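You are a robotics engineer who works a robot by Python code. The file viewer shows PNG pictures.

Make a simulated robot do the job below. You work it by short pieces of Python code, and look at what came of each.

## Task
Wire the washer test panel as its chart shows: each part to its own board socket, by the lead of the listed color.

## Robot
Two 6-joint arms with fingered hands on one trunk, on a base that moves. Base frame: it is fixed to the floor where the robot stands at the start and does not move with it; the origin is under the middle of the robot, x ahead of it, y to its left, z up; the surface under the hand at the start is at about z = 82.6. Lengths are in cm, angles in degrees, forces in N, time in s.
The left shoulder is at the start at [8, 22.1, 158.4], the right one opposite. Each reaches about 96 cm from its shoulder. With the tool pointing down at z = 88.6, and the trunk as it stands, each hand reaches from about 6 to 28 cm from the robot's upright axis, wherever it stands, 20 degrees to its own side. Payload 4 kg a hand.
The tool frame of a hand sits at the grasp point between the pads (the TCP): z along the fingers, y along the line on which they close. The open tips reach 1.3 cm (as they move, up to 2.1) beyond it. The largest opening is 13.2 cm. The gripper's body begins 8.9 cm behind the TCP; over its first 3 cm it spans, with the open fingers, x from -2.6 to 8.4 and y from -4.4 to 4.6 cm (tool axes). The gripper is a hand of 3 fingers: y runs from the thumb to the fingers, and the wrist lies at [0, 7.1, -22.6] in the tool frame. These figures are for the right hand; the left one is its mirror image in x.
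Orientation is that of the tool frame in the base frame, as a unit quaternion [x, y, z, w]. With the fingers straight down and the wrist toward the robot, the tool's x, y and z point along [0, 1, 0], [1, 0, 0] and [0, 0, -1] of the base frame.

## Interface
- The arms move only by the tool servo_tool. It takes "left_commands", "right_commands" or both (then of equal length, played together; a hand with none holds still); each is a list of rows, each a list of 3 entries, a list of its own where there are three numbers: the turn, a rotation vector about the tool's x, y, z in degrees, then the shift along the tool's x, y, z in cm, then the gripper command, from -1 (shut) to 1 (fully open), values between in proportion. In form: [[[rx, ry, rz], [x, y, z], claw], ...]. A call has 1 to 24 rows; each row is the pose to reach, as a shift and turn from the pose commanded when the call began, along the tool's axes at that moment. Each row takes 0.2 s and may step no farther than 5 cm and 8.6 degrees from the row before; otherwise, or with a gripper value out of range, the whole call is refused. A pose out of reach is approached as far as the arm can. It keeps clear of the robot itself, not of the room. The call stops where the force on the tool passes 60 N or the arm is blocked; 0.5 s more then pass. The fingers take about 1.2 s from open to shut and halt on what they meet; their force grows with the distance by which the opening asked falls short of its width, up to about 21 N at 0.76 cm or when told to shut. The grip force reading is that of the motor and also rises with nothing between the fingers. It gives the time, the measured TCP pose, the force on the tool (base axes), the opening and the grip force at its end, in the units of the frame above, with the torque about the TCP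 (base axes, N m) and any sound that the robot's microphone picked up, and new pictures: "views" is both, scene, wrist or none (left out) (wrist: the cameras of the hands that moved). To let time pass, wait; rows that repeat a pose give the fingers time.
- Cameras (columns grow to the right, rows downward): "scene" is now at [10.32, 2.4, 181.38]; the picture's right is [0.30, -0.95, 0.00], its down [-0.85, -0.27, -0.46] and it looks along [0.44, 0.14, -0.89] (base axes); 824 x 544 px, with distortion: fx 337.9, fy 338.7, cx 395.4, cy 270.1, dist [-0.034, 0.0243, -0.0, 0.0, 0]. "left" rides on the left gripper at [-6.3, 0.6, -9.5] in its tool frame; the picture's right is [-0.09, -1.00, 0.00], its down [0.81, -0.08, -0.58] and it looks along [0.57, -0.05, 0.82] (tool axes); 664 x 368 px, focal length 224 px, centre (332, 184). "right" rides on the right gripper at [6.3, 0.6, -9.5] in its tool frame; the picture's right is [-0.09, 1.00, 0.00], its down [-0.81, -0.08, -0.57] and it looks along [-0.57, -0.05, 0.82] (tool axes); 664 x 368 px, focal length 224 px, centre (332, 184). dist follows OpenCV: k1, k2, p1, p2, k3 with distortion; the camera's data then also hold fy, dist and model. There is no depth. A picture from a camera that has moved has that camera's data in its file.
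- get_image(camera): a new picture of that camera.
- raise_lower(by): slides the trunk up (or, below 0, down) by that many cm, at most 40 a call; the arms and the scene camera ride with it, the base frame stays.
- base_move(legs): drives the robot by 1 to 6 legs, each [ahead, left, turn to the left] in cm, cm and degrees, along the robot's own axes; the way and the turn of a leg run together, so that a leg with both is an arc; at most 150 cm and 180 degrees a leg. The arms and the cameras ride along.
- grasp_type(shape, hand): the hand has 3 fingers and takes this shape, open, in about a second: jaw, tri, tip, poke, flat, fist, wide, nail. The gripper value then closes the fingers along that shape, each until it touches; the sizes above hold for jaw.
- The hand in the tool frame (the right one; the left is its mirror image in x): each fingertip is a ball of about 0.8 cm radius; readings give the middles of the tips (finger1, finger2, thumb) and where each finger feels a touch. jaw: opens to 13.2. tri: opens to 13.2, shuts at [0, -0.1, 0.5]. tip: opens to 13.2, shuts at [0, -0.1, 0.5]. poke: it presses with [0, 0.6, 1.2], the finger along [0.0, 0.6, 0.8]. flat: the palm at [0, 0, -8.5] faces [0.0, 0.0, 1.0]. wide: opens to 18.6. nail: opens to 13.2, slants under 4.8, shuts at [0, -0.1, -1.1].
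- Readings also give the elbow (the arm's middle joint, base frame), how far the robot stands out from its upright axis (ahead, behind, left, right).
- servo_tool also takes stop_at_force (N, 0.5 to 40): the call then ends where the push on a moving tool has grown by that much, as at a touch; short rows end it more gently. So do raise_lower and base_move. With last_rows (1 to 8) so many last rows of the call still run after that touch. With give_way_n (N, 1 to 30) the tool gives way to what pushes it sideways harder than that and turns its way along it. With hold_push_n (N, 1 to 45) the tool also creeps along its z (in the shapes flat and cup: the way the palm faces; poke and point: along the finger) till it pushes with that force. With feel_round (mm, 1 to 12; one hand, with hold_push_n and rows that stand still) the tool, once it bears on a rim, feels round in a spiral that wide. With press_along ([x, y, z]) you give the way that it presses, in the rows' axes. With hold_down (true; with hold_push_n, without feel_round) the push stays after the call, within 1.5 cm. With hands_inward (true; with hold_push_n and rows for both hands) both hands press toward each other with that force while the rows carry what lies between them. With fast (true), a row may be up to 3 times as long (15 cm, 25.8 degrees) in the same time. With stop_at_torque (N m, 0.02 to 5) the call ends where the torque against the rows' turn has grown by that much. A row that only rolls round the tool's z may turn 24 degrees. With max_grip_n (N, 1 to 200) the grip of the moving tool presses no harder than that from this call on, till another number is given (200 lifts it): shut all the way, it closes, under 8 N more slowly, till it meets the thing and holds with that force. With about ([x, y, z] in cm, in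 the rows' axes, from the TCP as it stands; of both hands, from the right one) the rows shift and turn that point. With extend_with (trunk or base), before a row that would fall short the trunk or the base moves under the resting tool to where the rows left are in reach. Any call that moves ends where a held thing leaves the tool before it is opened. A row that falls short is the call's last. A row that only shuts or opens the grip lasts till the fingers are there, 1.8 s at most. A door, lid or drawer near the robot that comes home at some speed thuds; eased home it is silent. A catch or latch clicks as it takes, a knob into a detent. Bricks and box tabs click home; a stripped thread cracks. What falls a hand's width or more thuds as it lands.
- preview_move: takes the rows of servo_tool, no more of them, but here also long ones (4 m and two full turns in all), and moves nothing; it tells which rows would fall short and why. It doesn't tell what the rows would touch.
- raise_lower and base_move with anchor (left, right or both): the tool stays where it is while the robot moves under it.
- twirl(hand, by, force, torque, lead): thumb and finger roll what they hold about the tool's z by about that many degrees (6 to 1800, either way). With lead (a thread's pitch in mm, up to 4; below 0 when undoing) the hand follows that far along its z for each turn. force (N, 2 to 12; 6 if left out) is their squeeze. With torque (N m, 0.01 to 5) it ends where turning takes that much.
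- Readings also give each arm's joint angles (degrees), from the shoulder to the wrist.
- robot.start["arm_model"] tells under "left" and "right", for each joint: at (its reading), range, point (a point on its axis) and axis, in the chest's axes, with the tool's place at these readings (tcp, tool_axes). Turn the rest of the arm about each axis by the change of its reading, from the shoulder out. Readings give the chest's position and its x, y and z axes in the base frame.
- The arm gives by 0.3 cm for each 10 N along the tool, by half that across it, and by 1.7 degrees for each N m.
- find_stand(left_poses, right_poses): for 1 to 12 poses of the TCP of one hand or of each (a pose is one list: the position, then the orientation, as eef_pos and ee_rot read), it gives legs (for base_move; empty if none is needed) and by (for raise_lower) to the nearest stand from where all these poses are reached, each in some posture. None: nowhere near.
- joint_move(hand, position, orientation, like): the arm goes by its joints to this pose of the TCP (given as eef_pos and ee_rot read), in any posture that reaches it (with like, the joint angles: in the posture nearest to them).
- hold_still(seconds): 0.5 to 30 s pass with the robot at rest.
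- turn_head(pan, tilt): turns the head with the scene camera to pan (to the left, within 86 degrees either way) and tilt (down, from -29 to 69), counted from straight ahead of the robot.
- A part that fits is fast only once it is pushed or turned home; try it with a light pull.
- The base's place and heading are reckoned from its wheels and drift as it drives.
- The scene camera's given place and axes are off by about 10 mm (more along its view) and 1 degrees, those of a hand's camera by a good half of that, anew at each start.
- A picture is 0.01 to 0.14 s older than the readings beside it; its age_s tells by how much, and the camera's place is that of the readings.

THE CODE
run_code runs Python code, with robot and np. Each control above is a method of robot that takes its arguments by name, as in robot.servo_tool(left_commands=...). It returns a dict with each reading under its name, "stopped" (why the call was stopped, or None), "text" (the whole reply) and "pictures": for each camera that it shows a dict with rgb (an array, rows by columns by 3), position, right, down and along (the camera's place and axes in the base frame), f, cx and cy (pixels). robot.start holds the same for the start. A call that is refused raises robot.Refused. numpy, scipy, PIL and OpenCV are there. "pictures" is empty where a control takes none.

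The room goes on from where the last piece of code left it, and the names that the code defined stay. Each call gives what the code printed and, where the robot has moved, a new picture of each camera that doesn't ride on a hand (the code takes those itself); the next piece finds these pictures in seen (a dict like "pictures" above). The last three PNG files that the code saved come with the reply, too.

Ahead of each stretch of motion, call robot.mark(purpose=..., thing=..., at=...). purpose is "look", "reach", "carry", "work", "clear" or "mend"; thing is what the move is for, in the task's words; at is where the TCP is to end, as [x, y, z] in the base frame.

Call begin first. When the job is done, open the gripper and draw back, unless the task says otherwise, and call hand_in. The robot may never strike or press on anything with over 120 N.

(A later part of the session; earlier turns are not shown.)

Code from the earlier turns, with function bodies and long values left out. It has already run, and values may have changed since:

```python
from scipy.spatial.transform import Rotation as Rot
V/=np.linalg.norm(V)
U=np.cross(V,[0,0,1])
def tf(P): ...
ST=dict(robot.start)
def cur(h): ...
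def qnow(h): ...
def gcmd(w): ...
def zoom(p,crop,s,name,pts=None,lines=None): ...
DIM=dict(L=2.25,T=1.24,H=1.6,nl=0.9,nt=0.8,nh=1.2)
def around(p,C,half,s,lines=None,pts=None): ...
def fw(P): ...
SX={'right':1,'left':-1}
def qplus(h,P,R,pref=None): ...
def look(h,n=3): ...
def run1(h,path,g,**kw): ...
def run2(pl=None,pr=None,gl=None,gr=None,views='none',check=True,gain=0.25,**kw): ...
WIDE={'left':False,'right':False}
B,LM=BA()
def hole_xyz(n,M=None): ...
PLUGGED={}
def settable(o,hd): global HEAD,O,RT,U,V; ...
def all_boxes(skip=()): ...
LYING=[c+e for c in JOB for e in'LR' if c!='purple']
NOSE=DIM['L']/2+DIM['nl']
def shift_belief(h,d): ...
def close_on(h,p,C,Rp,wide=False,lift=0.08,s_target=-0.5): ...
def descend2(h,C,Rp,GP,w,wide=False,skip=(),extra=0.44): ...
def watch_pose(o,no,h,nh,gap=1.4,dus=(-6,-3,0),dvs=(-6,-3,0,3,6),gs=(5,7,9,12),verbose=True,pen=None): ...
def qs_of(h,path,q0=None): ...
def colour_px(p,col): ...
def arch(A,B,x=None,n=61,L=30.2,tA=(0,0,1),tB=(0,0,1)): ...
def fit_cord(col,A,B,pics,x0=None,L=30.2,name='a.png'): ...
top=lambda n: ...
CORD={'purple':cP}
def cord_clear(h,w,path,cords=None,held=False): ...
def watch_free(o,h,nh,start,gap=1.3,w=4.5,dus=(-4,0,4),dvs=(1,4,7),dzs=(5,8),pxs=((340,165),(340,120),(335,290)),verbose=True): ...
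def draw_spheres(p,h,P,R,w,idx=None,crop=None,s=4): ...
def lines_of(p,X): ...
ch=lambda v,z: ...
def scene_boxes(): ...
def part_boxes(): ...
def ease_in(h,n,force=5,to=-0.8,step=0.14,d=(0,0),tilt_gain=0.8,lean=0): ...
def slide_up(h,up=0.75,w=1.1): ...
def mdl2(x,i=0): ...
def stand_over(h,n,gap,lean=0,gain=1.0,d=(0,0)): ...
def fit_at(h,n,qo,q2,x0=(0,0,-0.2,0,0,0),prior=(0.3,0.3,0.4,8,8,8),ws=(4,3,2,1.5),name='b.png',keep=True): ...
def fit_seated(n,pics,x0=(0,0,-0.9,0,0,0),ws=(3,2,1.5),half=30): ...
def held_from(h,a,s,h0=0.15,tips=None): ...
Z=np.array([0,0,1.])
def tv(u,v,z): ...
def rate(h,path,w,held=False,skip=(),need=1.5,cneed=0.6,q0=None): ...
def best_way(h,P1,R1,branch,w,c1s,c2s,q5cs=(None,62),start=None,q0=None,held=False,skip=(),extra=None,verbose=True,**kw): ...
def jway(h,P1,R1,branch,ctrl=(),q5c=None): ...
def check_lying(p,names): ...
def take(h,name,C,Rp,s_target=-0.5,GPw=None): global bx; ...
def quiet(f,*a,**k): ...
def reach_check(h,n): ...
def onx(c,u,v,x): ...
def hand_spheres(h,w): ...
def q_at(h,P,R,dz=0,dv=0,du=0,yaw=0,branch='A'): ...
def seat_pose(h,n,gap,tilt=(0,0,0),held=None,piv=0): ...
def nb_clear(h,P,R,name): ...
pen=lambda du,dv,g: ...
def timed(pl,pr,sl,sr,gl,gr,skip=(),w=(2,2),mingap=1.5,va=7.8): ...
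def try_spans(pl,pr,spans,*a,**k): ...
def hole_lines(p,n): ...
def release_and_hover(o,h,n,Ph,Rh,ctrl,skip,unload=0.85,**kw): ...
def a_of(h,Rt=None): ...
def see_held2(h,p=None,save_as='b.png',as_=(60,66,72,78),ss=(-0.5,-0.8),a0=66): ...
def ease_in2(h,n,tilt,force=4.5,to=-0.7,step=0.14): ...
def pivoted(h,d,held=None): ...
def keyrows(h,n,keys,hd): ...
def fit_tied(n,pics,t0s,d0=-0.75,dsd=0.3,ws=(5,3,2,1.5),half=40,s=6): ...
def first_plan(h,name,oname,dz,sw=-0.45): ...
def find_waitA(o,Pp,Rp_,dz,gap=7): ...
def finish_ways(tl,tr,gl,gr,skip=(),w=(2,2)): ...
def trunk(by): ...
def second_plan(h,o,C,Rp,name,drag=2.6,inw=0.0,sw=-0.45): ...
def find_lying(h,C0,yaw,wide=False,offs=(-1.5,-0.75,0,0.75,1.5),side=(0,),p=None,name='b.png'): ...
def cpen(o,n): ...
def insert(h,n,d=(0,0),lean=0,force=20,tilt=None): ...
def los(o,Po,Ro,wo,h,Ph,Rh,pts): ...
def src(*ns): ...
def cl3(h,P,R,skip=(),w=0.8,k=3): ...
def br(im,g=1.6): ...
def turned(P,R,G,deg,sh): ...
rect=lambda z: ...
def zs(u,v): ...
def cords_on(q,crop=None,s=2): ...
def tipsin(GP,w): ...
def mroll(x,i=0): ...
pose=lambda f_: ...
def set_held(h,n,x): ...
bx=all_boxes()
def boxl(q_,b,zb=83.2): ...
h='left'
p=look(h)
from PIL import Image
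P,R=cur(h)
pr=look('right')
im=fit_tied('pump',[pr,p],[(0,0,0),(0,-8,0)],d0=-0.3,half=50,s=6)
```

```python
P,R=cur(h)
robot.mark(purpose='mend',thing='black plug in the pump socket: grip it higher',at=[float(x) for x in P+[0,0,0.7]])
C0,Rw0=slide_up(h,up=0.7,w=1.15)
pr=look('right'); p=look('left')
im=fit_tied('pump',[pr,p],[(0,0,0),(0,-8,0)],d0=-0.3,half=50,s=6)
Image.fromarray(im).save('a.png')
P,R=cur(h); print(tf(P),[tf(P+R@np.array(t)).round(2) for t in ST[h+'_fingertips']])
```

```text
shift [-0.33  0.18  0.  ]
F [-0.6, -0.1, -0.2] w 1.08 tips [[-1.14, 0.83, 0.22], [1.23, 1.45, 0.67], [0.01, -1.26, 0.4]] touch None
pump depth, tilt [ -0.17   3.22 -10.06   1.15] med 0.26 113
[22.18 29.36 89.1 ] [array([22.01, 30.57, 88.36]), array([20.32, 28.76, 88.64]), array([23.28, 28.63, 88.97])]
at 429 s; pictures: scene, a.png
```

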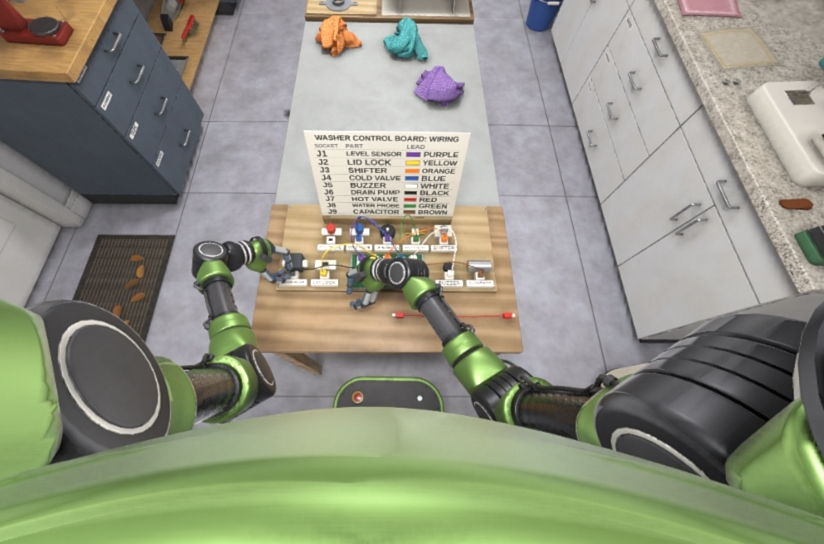

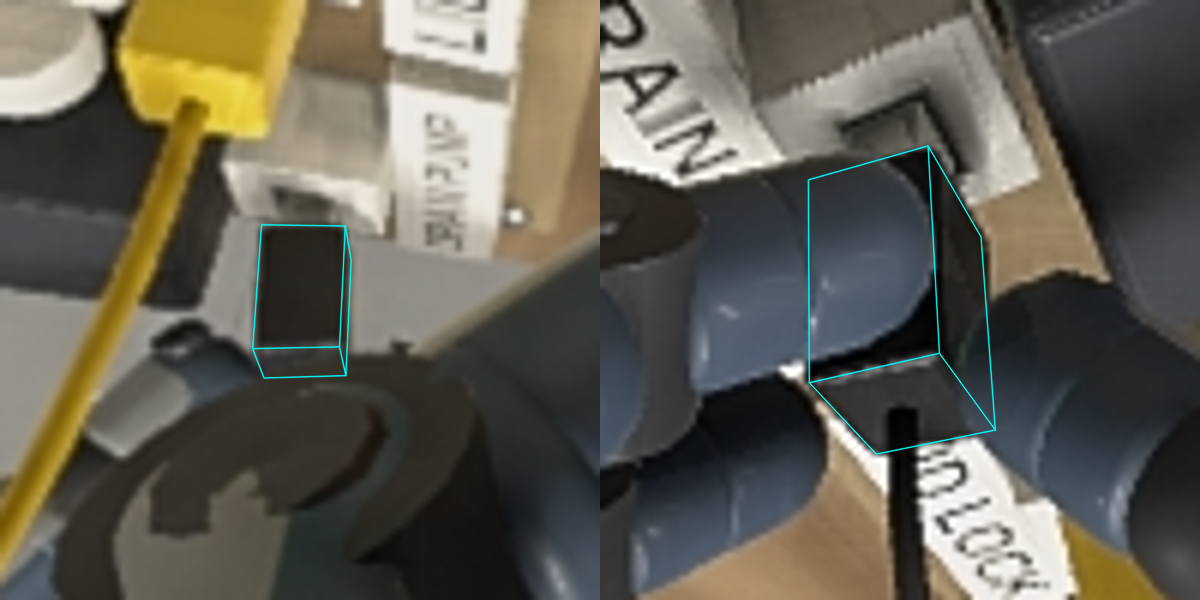

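```python
P,R=cur(h)
tips=np.array(ST[h+'_fingertips']); G=P+R@((tips[1]+tips[2])/2)
Rr=Rot.from_rotvec(-V*np.radians(2.5)).as_matrix()
G2=G+tv(0.03,-0.1,0.17); R2=Rr@R; P2=G2+Rr@(P-G)
r=run1(h,[(P2,R2)]*4,[gcmd(1.15),gcmd(1.15),-1,-1],max_grip_n=12,gain=0.0)
print('F',r[h+'_contact_force'],'w',r[h+'_gripper_width'],'gf',r.get(h+'_grip_force'),'tips',r[h+'_fingertips'],'touch',r.get(h+'_touch'),r.get('heard'))
pr=look('right'); p=look('left')
im=fit_tied('pump',[pr,p],[(0,0,0),(0,-8,0)],d0=-0.3,half=50,s=6)
Image.fromarray(im).save('a.png')
P,R=cur(h); print(tf(P),[tf(P+R@np.array(t)).round(2) for t in ST[h+'_fingertips']])
```

```text
F [-0.6, -0.1, 2.2] w 0.11 gf None tips [[-1.2, 0.37, 0.46], [1.25, 1.16, 0.47], [0.03, -0.7, 0.28]] touch [None, [0.72, 0.86, 1.25], [0.03, -0.27, 0.87]] None
pump depth, tilt [ -0.06   8.43 -11.2    4.08] med 0.17 66
[22.2  29.26 89.29] [array([22.5 , 30.22, 88.4 ]), array([20.59, 28.59, 89.  ]), array([22.8 , 28.81, 89.2 ])]
at 431 s; pictures: scene, a.png
```

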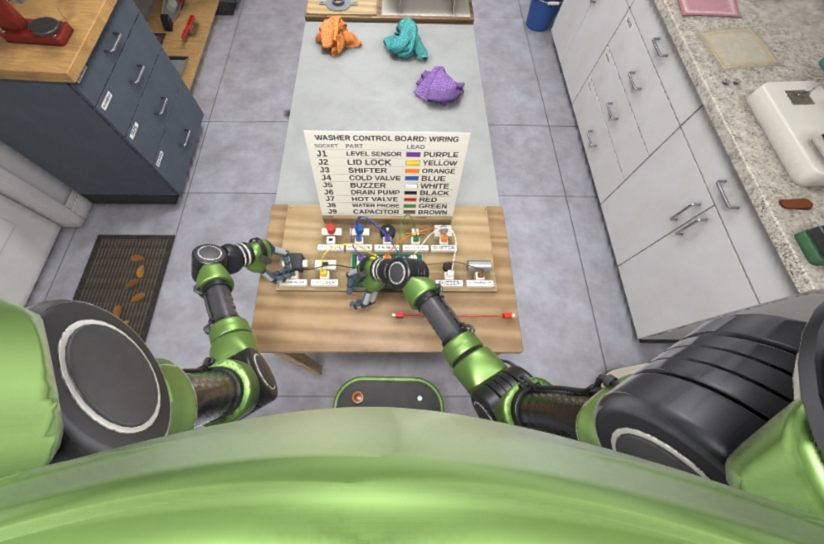

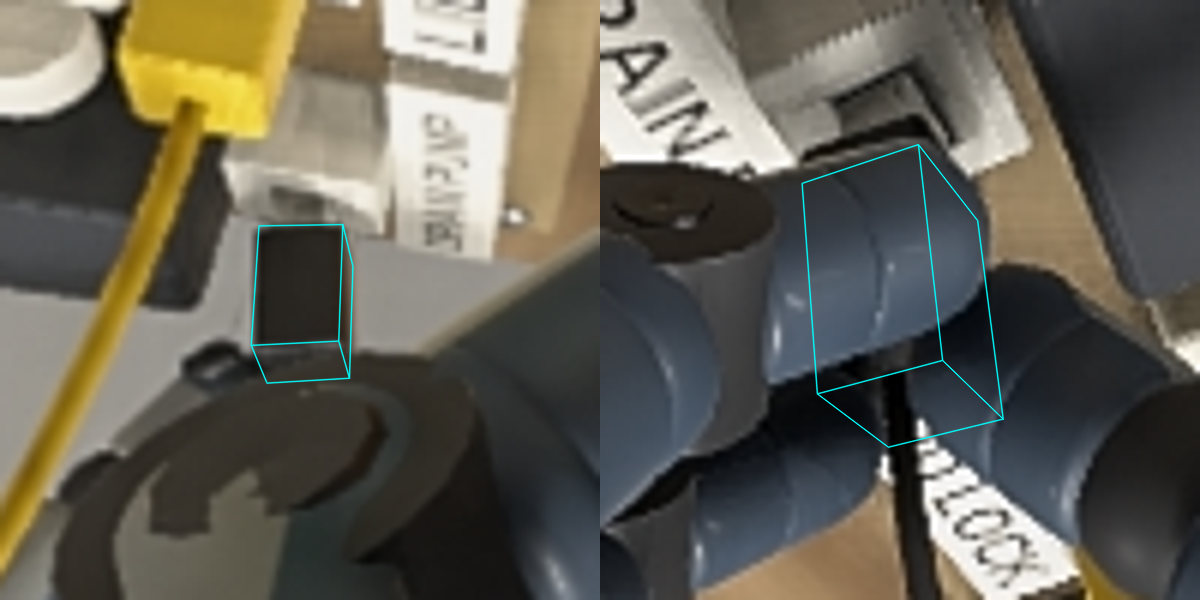

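```python
P,R=cur(h)
tips=np.array(ST[h+'_fingertips']); G=P+R@((tips[1]+tips[2])/2)
print('contacts',[tf(P+R@np.array(t)).round(2) for t in ST[h+'_touch'] if t is not None])
N0=fw(hole_xyz('pump')+[0,0,-0.22])
def st(fr,a=9.5,roll=9,dv=0.08):
    Ra=Rot.from_rotvec(V*np.radians(a*fr)).as_matrix()
    G2=N0+Ra@(G-N0)+tv(0,dv*fr,-0.03*fr); Rb=Rot.from_rotvec(U*np.radians(roll*fr)).as_matrix()@Rot.from_rotvec(V*np.radians((a-3)*fr)).as_matrix()
    return G2+Rb@(P-G),Rb@R
P2,R2=st(1)
print(tf(P2),[tf(P2+R2@t).round(2) for t in tips])
print(q_at(h,P2,R2))
print(cl3(h,P2-[0,0,0.65],R2,('pump',),0.8,5))
```

```text
contacts [array([21.14, 28.59, 88.18]), array([22.45, 28.78, 88.56])]
[22.85 29.31 89.35] [array([23.05, 30.4 , 88.6 ]), array([21.22, 28.67, 89.14]), array([23.44, 28.9 , 89.12])]
[ 25.8    3.31   0.    76.52  45.14 -66.82 118.55]
[('Ppump', 0.65), ('lpump', 3.21), ('panel', 4.41), ('table', 5.41), ('llid', 6.2)]
at 431 s; pictures: none, as the robot has not moved
```

```python
robot.mark(purpose='work',thing='black plug into the drain pump socket',at=[float(x) for x in P2-[0,0,0.6]])
r=run1(h,[st(f_i) for f_i in (0.2,0.45,0.7,0.9,1.0)],-1,stop_at_force=8,gain=0.0)
print(r['stopped'],'F',r[h+'_contact_force'],'w',r[h+'_gripper_width'],'tips',r[h+'_fingertips'],'touch',r.get(h+'_touch'),r.get('heard'))
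pr=look('right'); p=look('left')
im=fit_tied('pump',[pr,p],[(0,0,0),(0,-3,0)],d0=-0.3,dsd=0.1,half=50,s=6)
Image.fromarray(im).save('a.png')
P,R=cur(h); print(tf(P),[tf(P+R@np.array(t)).round(2) for t in ST[h+'_fingertips']])
print('contacts',[tf(P+R@np.array(t)).round(2) for t in ST[h+'_touch'] if t is not None])
```

```text
None F [-1.3, 0.1, 2.3] w 0.11 tips [[-1.18, 0.25, 0.31], [1.21, 1.13, 0.61], [0.04, -0.53, 0.21]] touch [None, [0.74, 0.95, 1.45], [0.22, -0.46, 0.92]] None
pump depth, tilt [-0.22  2.18 -1.65  1.44] med 0.28 68
[22.85 29.31 89.35] [array([23.15, 30.36, 88.76]), array([21.25, 28.66, 89.  ]), array([23.29, 28.98, 89.19])]
contacts [array([21.57, 28.78, 88.08]), array([23.1 , 28.69, 88.54])]
at 432 s; pictures: scene, a.png
```

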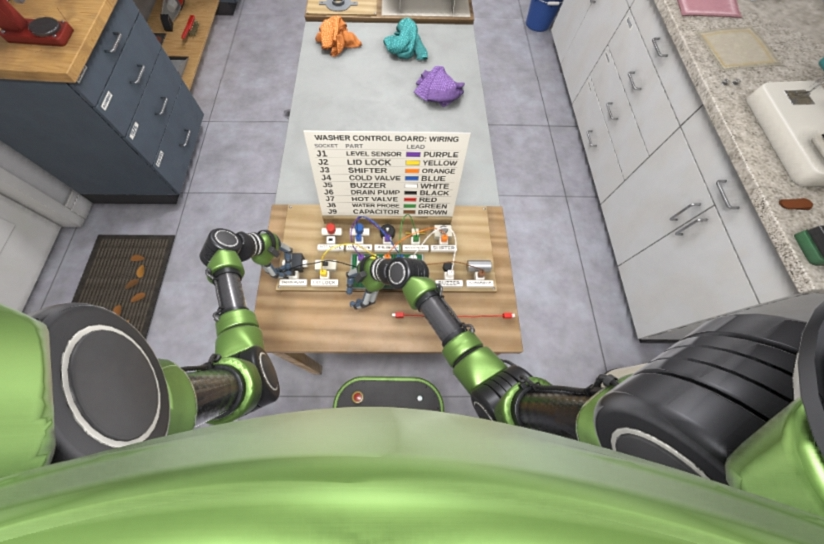

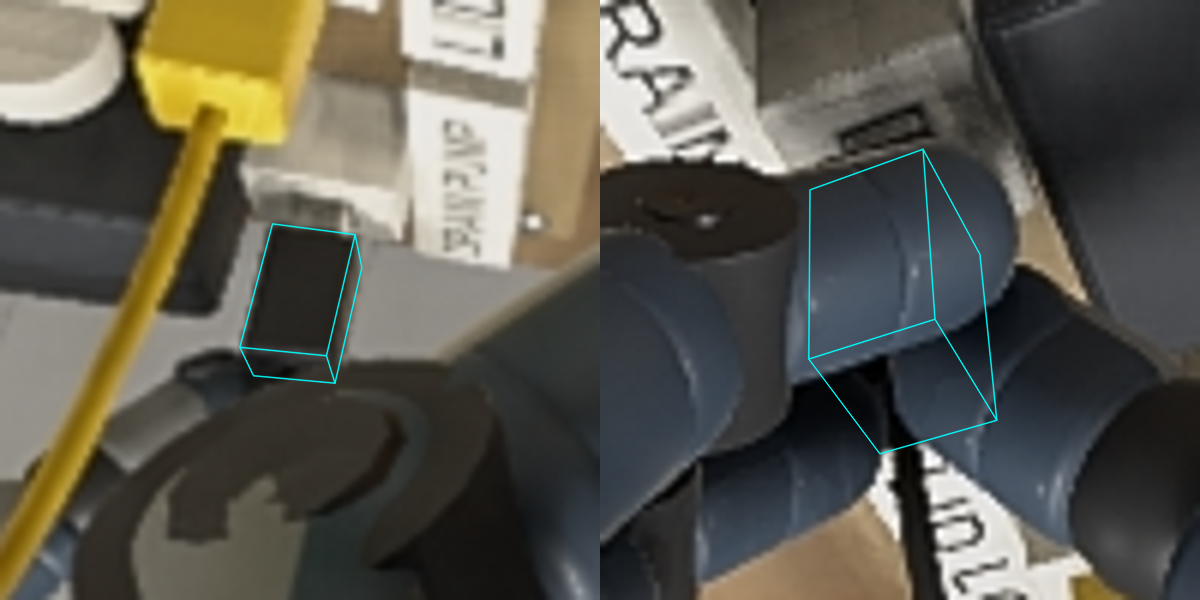

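```python
P,R=cur(h); n_=8
r=run1(h,[(P+tv(0.03,0.03,0)*min(1,i/2)+[0,0,-1.4*i/n_],R) for i in range(1,n_+1)],-1,stop_at_force=17,gain=0.0)
print(r['stopped'],'F',r[h+'_contact_force'],'w',r[h+'_gripper_width'],'tips',r[h+'_fingertips'],'touch',r.get(h+'_touch'),r.get('heard'))
pr=look('right'); p=look('left')
im=fit_tied('pump',[pr],[(0,0,0),(0,-3,0)],d0=-0.7,dsd=0.3,half=50,s=6)
Image.fromarray(np.hstack([im,around(p,fw(hole_xyz('pump')+[0,0,1.2]),50,6)])).save('a.png')
P,R=cur(h); print(tf(P),[tf(P+R@np.array(t)).round(2) for t in ST[h+'_fingertips']])
print('contacts',[tf(P+R@np.array(t)).round(2) for t in (ST.get(h+'_touch') or []) if t is not None])
```

```text
None F [-4.1, -0.2, 17.6] w 0.25 tips [[-1.18, 0.25, 0.31], [1.24, 1.09, 0.5], [-0.01, -0.61, 0.19]] touch [None, [0.72, 0.91, 1.19], [0.22, -0.45, 0.99]] snap
pump depth, tilt [-0.95 -1.54  6.65 -3.91] med 0.33 84
[22.88 29.34 87.95] [array([23.18, 30.39, 87.36]), array([21.31, 28.67, 87.71]), array([23.41, 29.02, 87.8 ])]
contacts [array([21.66, 28.87, 86.93]), array([23.11, 28.71, 87.07])]
at 434 s; pictures: scene, a.png
```

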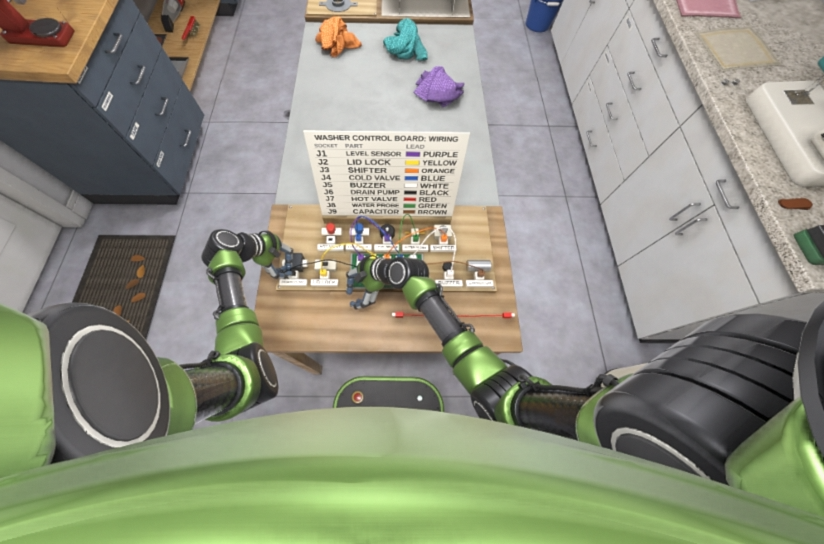

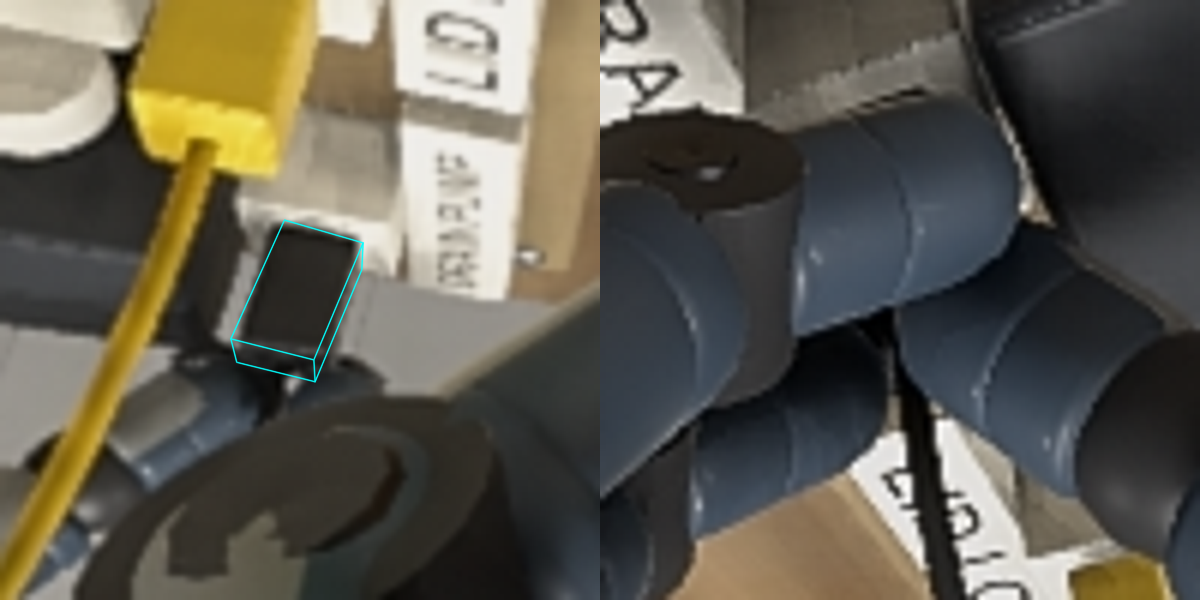

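```python
PLUGGED['pump']='black'; bx=all_boxes()
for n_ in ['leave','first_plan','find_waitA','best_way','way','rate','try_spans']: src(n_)
```

```text
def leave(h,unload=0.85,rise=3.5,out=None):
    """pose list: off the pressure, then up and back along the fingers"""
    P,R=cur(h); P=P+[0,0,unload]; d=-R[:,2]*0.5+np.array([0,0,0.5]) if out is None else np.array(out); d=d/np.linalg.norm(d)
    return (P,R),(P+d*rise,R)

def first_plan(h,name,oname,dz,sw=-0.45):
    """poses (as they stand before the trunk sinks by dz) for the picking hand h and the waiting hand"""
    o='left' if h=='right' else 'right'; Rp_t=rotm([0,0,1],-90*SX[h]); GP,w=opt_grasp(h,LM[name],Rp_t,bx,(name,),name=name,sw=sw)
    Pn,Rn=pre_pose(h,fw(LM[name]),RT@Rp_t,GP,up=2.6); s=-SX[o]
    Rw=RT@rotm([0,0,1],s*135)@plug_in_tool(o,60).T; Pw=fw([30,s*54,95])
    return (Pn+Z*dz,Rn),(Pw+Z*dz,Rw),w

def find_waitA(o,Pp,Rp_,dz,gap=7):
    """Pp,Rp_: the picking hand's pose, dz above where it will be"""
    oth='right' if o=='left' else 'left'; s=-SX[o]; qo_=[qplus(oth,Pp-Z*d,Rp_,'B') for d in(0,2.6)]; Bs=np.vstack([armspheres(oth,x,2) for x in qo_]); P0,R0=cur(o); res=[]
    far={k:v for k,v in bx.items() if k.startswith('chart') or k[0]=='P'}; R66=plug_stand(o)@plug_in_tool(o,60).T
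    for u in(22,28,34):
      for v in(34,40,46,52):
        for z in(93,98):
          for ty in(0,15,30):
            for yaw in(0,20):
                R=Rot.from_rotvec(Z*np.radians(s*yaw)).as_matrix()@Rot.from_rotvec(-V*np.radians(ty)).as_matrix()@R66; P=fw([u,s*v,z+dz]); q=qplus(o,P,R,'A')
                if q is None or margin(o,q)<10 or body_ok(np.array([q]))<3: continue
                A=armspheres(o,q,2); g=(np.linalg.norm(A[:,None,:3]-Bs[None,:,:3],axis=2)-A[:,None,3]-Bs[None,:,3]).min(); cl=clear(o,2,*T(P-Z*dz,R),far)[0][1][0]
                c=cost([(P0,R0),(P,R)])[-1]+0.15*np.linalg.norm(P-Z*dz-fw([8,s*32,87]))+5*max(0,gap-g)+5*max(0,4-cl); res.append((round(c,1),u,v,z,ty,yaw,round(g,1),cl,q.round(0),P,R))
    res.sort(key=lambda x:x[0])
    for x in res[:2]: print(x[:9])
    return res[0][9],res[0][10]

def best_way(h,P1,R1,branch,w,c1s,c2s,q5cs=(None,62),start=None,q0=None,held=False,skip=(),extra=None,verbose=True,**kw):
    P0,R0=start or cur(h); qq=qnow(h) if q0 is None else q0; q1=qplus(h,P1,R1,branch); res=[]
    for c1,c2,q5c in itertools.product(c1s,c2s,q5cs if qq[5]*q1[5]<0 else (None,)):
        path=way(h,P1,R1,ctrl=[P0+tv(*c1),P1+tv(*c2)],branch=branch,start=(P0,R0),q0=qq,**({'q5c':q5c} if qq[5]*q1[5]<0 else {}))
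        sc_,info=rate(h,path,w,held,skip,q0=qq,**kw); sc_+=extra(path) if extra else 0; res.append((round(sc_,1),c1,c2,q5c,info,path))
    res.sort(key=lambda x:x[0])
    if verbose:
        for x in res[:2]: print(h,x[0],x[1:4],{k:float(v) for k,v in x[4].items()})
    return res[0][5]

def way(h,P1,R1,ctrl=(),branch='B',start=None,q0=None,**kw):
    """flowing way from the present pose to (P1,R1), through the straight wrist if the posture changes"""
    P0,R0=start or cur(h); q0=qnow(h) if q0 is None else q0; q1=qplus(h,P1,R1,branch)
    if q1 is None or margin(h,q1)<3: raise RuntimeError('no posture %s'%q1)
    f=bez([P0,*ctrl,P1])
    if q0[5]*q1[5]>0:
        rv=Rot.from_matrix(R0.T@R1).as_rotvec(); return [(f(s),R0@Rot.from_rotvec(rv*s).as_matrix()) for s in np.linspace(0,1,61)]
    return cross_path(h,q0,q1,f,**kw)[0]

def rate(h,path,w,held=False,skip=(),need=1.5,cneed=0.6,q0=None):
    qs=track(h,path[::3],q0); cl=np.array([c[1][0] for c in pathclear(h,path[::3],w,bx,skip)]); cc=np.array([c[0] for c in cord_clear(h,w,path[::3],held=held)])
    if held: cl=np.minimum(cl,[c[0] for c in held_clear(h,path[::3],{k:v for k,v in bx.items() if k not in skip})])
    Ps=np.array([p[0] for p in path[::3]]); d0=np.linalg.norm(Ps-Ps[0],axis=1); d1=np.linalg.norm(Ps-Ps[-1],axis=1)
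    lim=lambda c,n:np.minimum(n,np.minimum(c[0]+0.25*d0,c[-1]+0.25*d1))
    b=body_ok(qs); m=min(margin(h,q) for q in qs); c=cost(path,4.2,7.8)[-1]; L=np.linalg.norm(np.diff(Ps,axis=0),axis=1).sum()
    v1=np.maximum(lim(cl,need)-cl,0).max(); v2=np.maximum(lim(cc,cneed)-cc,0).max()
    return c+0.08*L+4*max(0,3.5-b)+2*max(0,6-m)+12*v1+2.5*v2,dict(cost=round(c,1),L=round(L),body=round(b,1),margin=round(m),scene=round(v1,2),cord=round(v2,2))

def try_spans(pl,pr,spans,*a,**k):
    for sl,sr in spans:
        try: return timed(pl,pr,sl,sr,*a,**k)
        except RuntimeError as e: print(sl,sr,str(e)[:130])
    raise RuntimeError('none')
at 434 s; pictures: none, as the robot has not moved
```

```python
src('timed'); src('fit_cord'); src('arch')
print(LYING,{k:np.round(LM[k],2) for k in LYING})
for k,c in CORD.items(): print(k,len(c),c[0].round(1),c[c[:,2].argmax()].round(1),c[-1].round(1),'Umin',c[:,0].min().round(1))
sc0=seen['scene']
Image.fromarray(np.vstack([cords_on(pr,s=1.5),cords_on(p,s=1.5)]) if False else cords_on(pr)).save('a.png')
```

```text
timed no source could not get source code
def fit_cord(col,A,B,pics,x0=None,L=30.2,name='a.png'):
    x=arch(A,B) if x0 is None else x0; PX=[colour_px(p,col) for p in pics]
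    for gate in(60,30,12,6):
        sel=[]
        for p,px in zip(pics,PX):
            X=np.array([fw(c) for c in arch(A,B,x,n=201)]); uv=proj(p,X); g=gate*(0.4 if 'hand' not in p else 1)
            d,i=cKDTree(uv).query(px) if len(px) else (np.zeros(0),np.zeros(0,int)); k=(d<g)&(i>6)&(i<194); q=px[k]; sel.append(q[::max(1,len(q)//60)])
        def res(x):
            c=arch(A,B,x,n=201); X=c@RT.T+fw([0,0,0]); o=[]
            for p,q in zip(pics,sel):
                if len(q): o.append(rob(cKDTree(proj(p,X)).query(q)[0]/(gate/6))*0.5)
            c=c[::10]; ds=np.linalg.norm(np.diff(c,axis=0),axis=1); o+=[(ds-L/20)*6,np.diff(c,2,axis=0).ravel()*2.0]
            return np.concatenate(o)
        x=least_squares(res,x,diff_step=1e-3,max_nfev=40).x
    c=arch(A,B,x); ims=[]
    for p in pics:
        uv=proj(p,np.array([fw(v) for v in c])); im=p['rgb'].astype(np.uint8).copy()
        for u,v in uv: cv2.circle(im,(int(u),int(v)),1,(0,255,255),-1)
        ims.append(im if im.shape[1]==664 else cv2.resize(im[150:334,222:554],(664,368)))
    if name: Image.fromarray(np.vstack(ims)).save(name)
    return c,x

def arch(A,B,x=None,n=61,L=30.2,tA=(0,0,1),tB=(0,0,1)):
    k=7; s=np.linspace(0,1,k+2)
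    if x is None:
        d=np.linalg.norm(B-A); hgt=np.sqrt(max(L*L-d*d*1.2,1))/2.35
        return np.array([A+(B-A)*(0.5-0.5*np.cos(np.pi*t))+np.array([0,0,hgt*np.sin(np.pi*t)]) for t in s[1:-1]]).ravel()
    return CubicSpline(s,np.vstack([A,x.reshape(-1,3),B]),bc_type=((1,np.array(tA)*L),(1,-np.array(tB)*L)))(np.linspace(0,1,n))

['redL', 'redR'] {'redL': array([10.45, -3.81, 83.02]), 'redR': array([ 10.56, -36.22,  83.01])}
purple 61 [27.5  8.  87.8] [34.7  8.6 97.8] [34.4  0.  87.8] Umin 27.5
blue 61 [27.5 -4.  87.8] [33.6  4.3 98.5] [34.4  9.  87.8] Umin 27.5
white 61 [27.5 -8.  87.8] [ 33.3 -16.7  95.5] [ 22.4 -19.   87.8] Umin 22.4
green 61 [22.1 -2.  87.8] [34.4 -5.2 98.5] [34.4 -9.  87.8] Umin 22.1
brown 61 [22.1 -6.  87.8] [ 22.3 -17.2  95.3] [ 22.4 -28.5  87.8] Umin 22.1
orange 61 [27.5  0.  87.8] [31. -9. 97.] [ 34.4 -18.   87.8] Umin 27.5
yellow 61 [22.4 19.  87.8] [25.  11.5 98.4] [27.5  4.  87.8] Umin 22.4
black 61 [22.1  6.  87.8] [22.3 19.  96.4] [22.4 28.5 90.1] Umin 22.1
at 434 s; pictures: a.png
```

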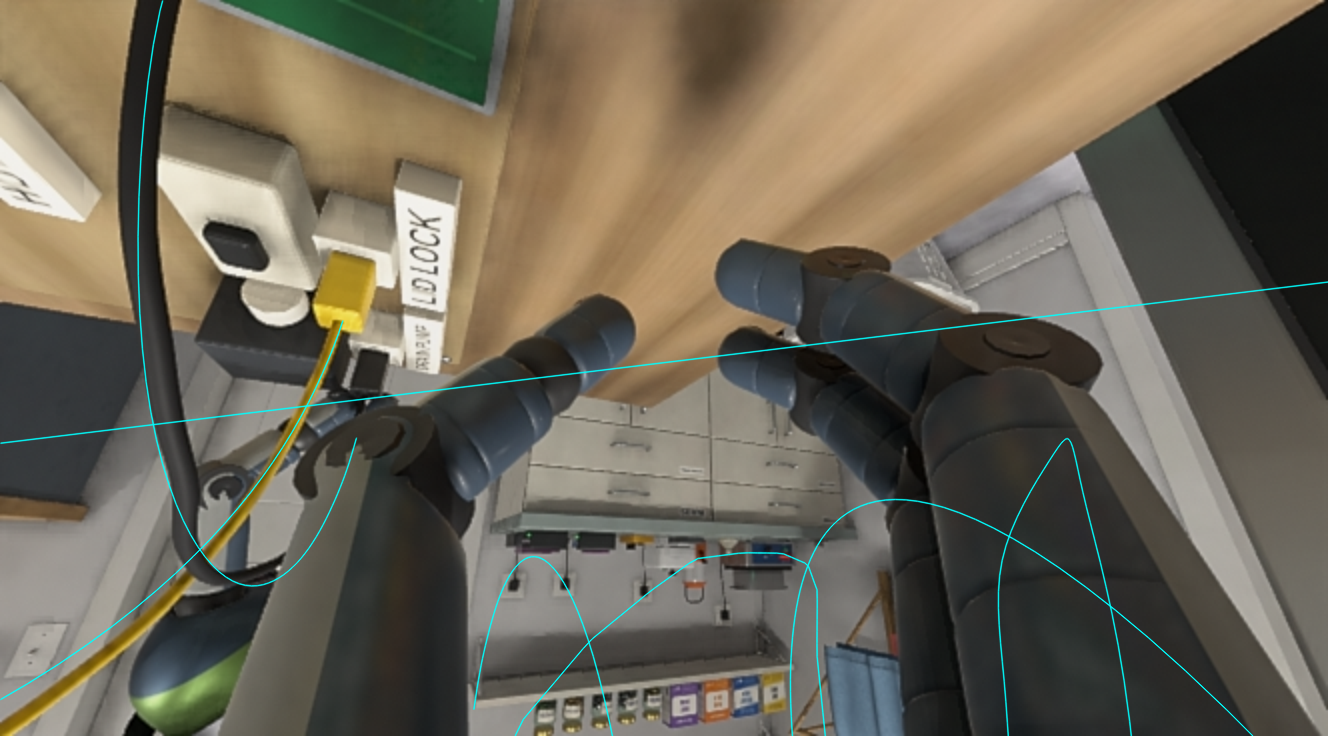

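```python
P,R=cur(h)
rows=[(P+tv(-0.08,0,0.5),R),(P+tv(-0.15,0,0.95),R),(P+tv(-0.3,0.1,1.45),R),(P+tv(-0.4,0.5,2.2),R)]
robot.mark(purpose='clear',thing='black plug in the drain pump socket',at=[float(x) for x in rows[-1][0]])
r=run1(h,rows,[-1,gcmd(1.0),gcmd(1.9),gcmd(1.9)],max_grip_n=200,gain=0.25)
print(r['stopped'],'F',r[h+'_contact_force'],'w',r[h+'_gripper_width'],'tips',r[h+'_fingertips'],'touch',r.get(h+'_touch'),r.get('heard'))
pr=look('right'); p=look('left')
im=fit_tied('pump',[pr,p],[(0,0,0),(0,4,0)],d0=-0.8,dsd=0.3,half=50,s=6)
Image.fromarray(im).save('a.png')
CORD['black'],xb=fit_cord('black',np.array([22.1,6,87.9]),np.array([22.4,28.5,87.9]),[pr,p],name='b.png') if False else (CORD['black'],None)
Image.fromarray(cords_on(p)).save('b.png')
```

```text
None F [-0.3, 0.0, -0.2] w 2.01 tips [[-1.23, 1.79, 0.56], [1.17, 1.81, 0.45], [0.0, -1.93, 0.36]] touch None None
pump depth, tilt [-0.93 -0.65  1.88 -1.97] med 0.41 175
at 435 s; pictures: scene, a.png, b.png
```

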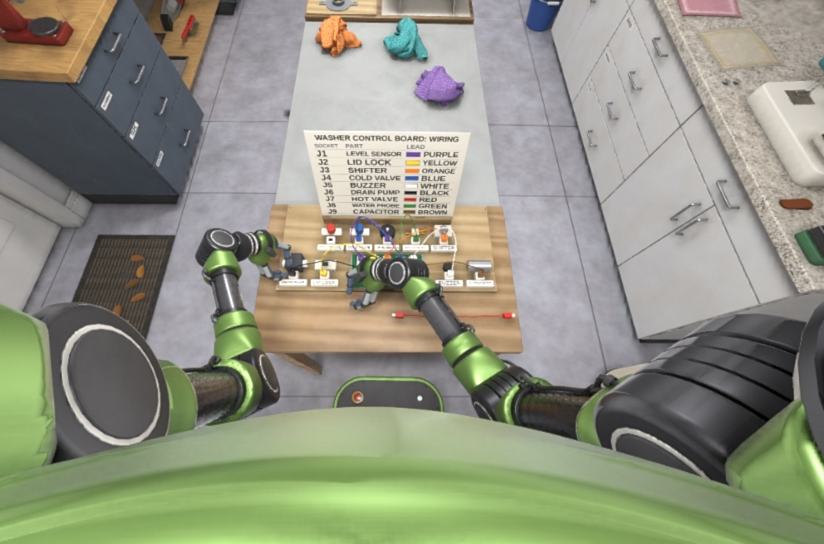

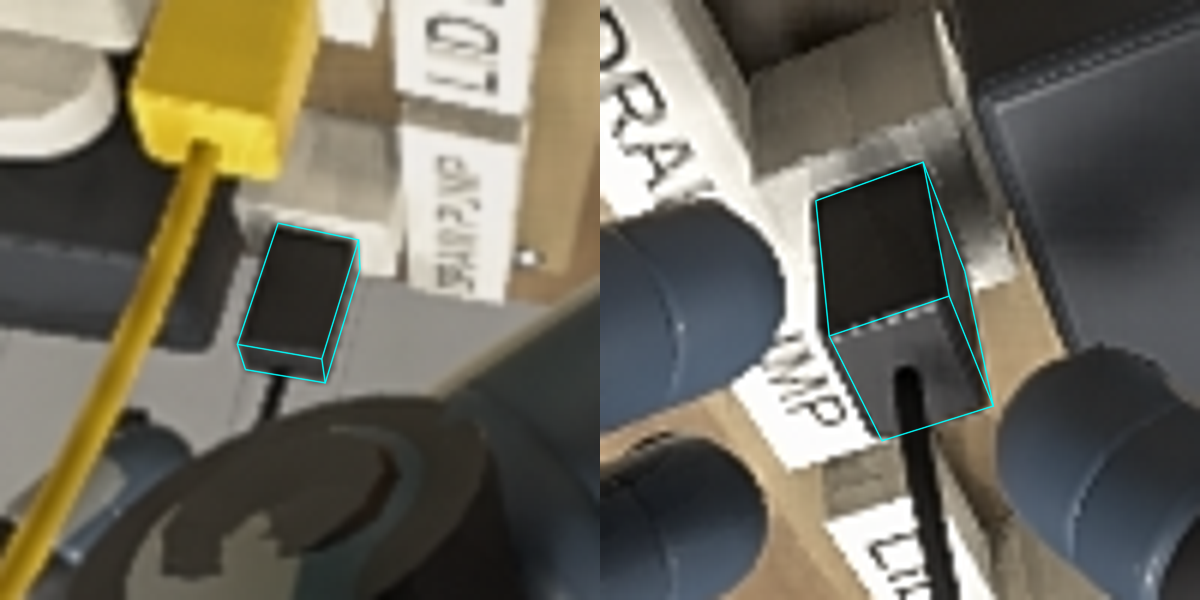

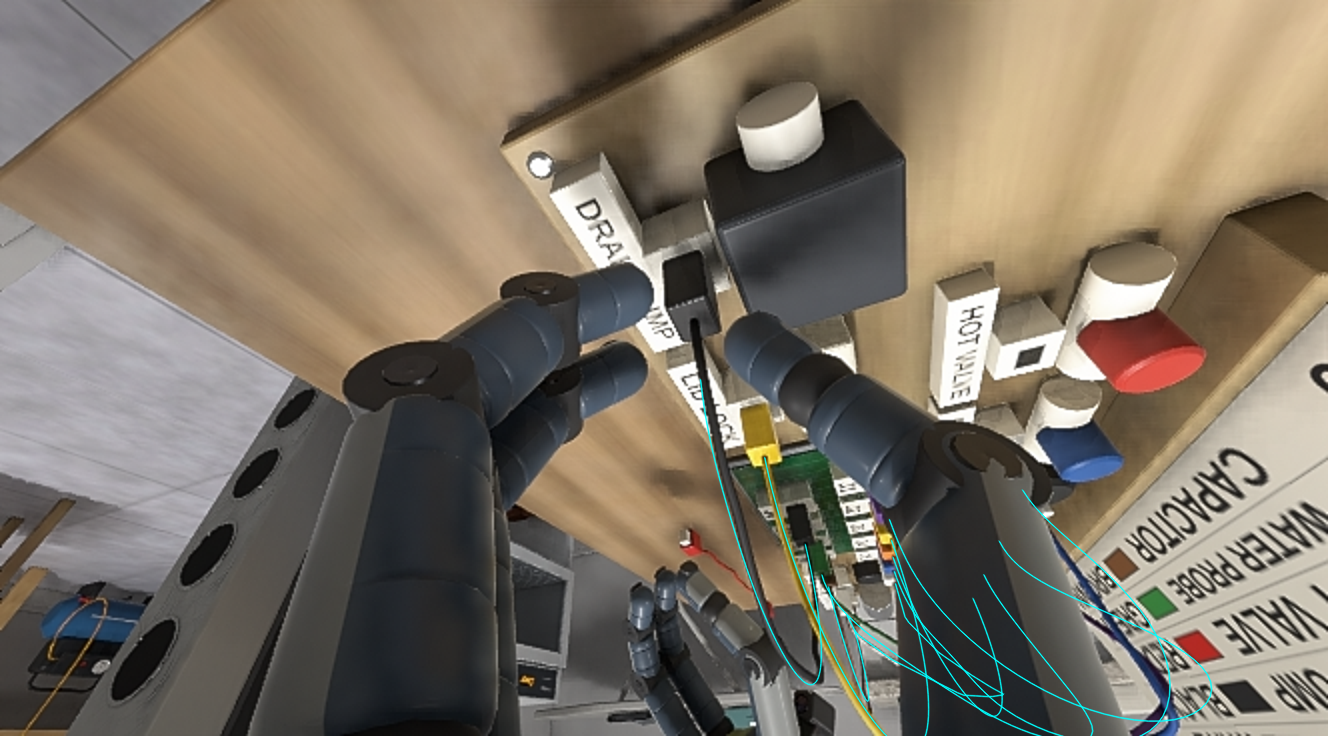

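```python
CORD['black']=np.vstack([CORD['black'][:-1],np.linspace(CORD['black'][-1],[22.4,28.5,87.9],4)])
COL='red'; dz=11.5
(Pn,Rn),_,w=first_plan('left','redL','redR',dz,sw=-0.85)
print('pre',tf(Pn),w,qplus('left',Pn,Rn,'B'),qplus('left',Pn,Rn,'A'))
Pw,Rw=find_waitA('right',Pn,Rn,dz)
print(qnow('left').round(0),qnow('right').round(0),tf(cur('left')[0]),tf(cur('right')[0]))
print(cord_clear('left',2.0,[cur('left')]),cord_clear('right',2.0,[cur('right')]))
```

```text
redL a,eps,psi,s0,h0,dy,w [55.99  2.99 -0.01 -0.85  0.15 -0.    1.6 ] gaps [0.3  0.39] tips s,h [-0.82  0.05 -0.9   0.22] [('panel', np.float64(2.44)), ('pcb', np.float64(2.69)), ('J9', np.float64(3.62))]
pre [10.67 -5.34 97.99] 1.5999231276971788 [-63.9   19.28   0.    58.17 130.18  92.08  27.19] None
(np.float64(14.7), 22, 34, 98, 15, 20, np.float64(7.2), 9.91, array([ 39.,  -8.,   0., 113.,  61., -70., 136.]))
(np.float64(14.9), 22, 34, 98, 30, 20, np.float64(7.0), 9.71, array([ 41., -14.,   0., 112.,  75., -63., 115.]))
[ 27.   3.   0.  78.  45. -69. 119.] [-31.  -1.   0.  78.  43. -39. 165.] [22.46 29.82 90.14] [13.8   9.48 90.55]
[(0.9, 'black', 36)] [(2.0, 'black', 47)]
at 435 s; pictures: none, as the robot has not moved
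```

```python
import itertools
pl=best_way('left',Pn,Rn,'B',2.0,[(0,10,4),(-2,12,6),(0,8,8),(-3,14,2),(1,14,8)],[(0,20,6),(-2,28,4),(0,30,10),(3,25,12),(-4,35,6)],q5cs=(None,55,62,75),cneed=1.5)
prr=best_way('right',Pw,Rw,'A',2.0,[(-2,-10,3),(-1,-15,8),(0,-8,10),(-3,-20,6)],[(-8,10,-2),(-6,15,0),(-4,8,0)],cneed=1.5)
print([c[0] for c in cord_clear('left',2.0,pl[::4])]); print([c[0] for c in cord_clear('right',2.0,prr[::4])])
print([tuple(tf(x[0]).round(0)) for x in pl[::6]]); 
plan=try_spans(pl,prr,[((0,1),(0,0.75)),((0,1),(0,0.6)),((0.1,1),(0,0.6)),((0.2,1),(0,0.6))],gcmd(w),gcmd(1.9))
```

```text
left 39.7 ((0, 10, 4), (0, 20, 6), 55) {'cost': 17.7, 'L': 45.0, 'body': -1.1, 'margin': 23.0, 'scene': 0.0, 'cord': 0.0}
left 43.3 ((0, 10, 4), (3, 25, 12), 55) {'cost': 18.3, 'L': 48.0, 'body': -1.8, 'margin': 23.0, 'scene': 0.0, 'cord': 0.0}
right 15.5 ((-2, -10, 3), (-4, 8, 0), None) {'cost': 11.6, 'L': 49.0, 'body': 21.2, 'margin': 7.0, 'scene': 0.0, 'cord': 0.0}
right 15.5 ((-1, -15, 8), (-4, 8, 0), None) {'cost': 11.6, 'L': 49.0, 'body': 21.2, 'margin': 7.0, 'scene': 0.0, 'cord': 0.0}
[0.9, 1.8, 2.4, 2.5, 2.2, 2.1, 2.3, 3.2, 4.4, 5.7, 6.9, 8.4, 9.0, 9.0, 9.0, 7.4]
[2.0, 3.2, 5.1, 5.9, 6.5, 7.5, 7.2, 7.0, 7.4, 8.4, 9.0, 9.0, 9.0, 9.0, 9.0, 9.0]
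[(np.float64(22.0), np.float64(30.0), np.float64(90.0)), (np.float64(22.0), np.float64(32.0), np.float64(91.0)), (np.float64(21.0), np.float64(32.0), np.float64(93.0)), (np.float64(20.0), np.float64(30.0), np.float64(95.0)), (np.float64(18.0), np.float64(28.0), np.float64(96.0)), (np.float64(17.0), np.float64(23.0), np.float64(98.0)), (np.float64(15.0), np.float64(19.0), np.float64(99.0)), (np.float64(13.0), np.float64(13.0), np.float64(100.0)), (np.float64(12.0), np.float64(7.0), np.float64(100.0)), (np.float64(11.0), np.float64(1.0), np.float64(99.0)), (np.float64(11.0), np.float64(-5.0), np.float64(98.0))]
Traceback (most recent call last):
  File "code315", line 6, in <module>
    plan=try_spans(pl,prr,[((0,1),(0,0.75)),((0,1),(0,0.6)),((0.1,1),(0,0.6)),((0.2,1),(0,0.6))],gcmd(w),gcmd(1.9))
  File "code142", line 3, in try_spans
    try: return timed(pl,pr,sl,sr,*a,**k)
                ~~~~~^^^^^^^^^^^^^^^^^^^^
TypeError: 'float' object cannot be interpreted as an integer
at 435 s; pictures: none, as the robot has not moved
```

```python
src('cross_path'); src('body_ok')
import dis
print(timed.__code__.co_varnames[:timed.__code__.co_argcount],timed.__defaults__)
pl=best_way('left',Pn,Rn,'B',2.0,[(0,10,4),(-6,10,6),(-8,6,4),(-2,20,4),(-10,15,4),(-4,8,14)],[(0,10,6),(-4,15,2),(0,20,14),(-6,5,6),(6,10,12),(0,0,6)],q5cs=(35,45,55,70),cneed=1.5)
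```

```text
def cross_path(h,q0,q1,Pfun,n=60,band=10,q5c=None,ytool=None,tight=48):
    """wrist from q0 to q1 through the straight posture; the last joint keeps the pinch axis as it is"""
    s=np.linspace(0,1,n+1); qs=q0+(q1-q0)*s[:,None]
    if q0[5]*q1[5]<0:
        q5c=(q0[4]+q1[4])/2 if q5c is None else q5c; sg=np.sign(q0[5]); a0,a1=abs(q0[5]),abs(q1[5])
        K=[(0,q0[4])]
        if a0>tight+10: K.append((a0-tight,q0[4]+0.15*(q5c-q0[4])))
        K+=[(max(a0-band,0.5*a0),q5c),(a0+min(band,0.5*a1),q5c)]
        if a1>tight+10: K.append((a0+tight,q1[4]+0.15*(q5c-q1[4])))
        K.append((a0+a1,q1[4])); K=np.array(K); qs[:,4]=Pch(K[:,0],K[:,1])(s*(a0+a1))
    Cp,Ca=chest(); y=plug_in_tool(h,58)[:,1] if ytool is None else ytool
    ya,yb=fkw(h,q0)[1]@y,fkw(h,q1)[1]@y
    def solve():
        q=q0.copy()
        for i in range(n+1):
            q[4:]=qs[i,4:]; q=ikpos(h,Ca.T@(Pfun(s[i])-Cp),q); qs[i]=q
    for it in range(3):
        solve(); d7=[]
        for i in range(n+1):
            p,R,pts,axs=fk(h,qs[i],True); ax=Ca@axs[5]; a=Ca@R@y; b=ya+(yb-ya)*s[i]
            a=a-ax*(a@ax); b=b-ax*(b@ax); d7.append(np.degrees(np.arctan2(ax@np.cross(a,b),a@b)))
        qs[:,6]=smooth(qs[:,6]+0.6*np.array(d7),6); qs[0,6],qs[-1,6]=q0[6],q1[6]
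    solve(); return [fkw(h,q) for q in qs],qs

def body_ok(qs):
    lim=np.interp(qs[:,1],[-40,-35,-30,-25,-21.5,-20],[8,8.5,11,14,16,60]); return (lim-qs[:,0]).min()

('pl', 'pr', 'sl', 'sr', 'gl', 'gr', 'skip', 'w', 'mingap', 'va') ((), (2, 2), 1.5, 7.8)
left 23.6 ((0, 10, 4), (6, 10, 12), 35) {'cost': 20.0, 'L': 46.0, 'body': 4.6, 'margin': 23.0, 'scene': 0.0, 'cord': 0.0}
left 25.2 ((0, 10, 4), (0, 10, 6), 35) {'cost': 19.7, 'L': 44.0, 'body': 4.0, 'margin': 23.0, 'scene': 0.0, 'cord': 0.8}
at 435 s; pictures: none, as the robot has not moved
```

```python
print([c[0] for c in cord_clear('left',2.0,pl[::4])]); print([tf(x[0]).round(0).tolist() for x in pl[::6]])
plan=try_spans(pl,prr,[((0,23),(0,15)),((0,24),(0,15)),((1,24),(0,14))],gcmd(w),gcmd(1.9))
print(plan.keys())
```

```text
[0.9, 1.7, 2.2, 2.0, 1.7, 1.6, 2.1, 3.3, 4.5, 6.0, 7.4, 9.0, 9.0, 9.0, 9.0, 7.4]
[[22.0, 30.0, 90.0], [22.0, 32.0, 92.0], [22.0, 31.0, 94.0], [21.0, 29.0, 96.0], [20.0, 25.0, 98.0], [19.0, 20.0, 100.0], [17.0, 14.0, 102.0], [16.0, 9.0, 102.0], [14.0, 3.0, 102.0], [12.0, -2.0, 101.0], [11.0, -5.0, 98.0]]
rows 23 arm gap 6.6 margins 23 7 body 5 21
 clear L ('plpump', (1.82, 36)) R ('J6', (6.14, 36)) TCP span max 41.2 end q [-64.  19.   0.  58. 130.  92.  27.] [ 39.  -8.   0. 113.  61. -70. 136.]
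 fast False max turn 8.0 min|q6| 2.4 6.0 spans [24, 27, 30, 33, 36, 38, 40, 40, 41, 41, 41, 40, 41, 40, 39, 37, 35, 34, 34, 33, 33, 33, 33]
dict_keys(['pl', 'pr', 'gl', 'gr'])
at 435 s; pictures: scene
```

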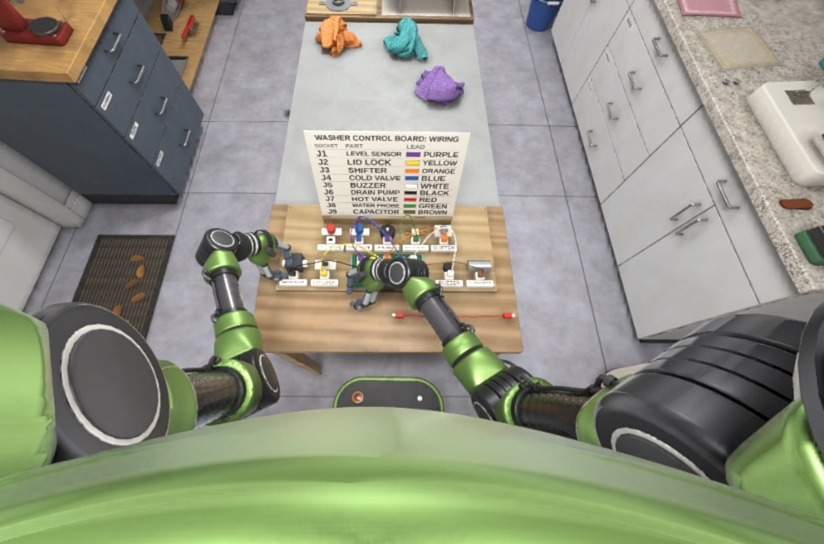

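```python
robot.mark(purpose='reach',thing='red lead plug',at=[float(x) for x in Pn-Z*dz])
r=run2(**plan)
print(r['stopped'],r.get('heard'),qnow('left').round(0),qnow('right').round(0),r['left_contact_force'],r['right_contact_force'])
if r['stopped'] is None:
    P,R=cur('left'); print(tf(P),cl3('left',P-Z*dz,R,(),1.6),cl3('right',cur('right')[0]-Z*dz,cur('right')[1],(),1.9))
    p=look('left'); Image.fromarray(zoom(p,(0,0,664,368),2,None)).save('a.png')
```

```text
None None [-64.  19.   0.  58. 130.  92.  27.] [ 39.  -8.   0. 113.  61. -70. 136.] [0.1, 0.1, -0.5] [-0.5, 0.3, 0.5]
[10.62 -5.37 97.93] [('redL', 1.39), ('table', 2.66), ('pcb', 4.03)] [('plcap', 9.25), ('Pcap', 9.89), ('cap', 11.22)]
at 442 s; pictures: scene, a.png
```

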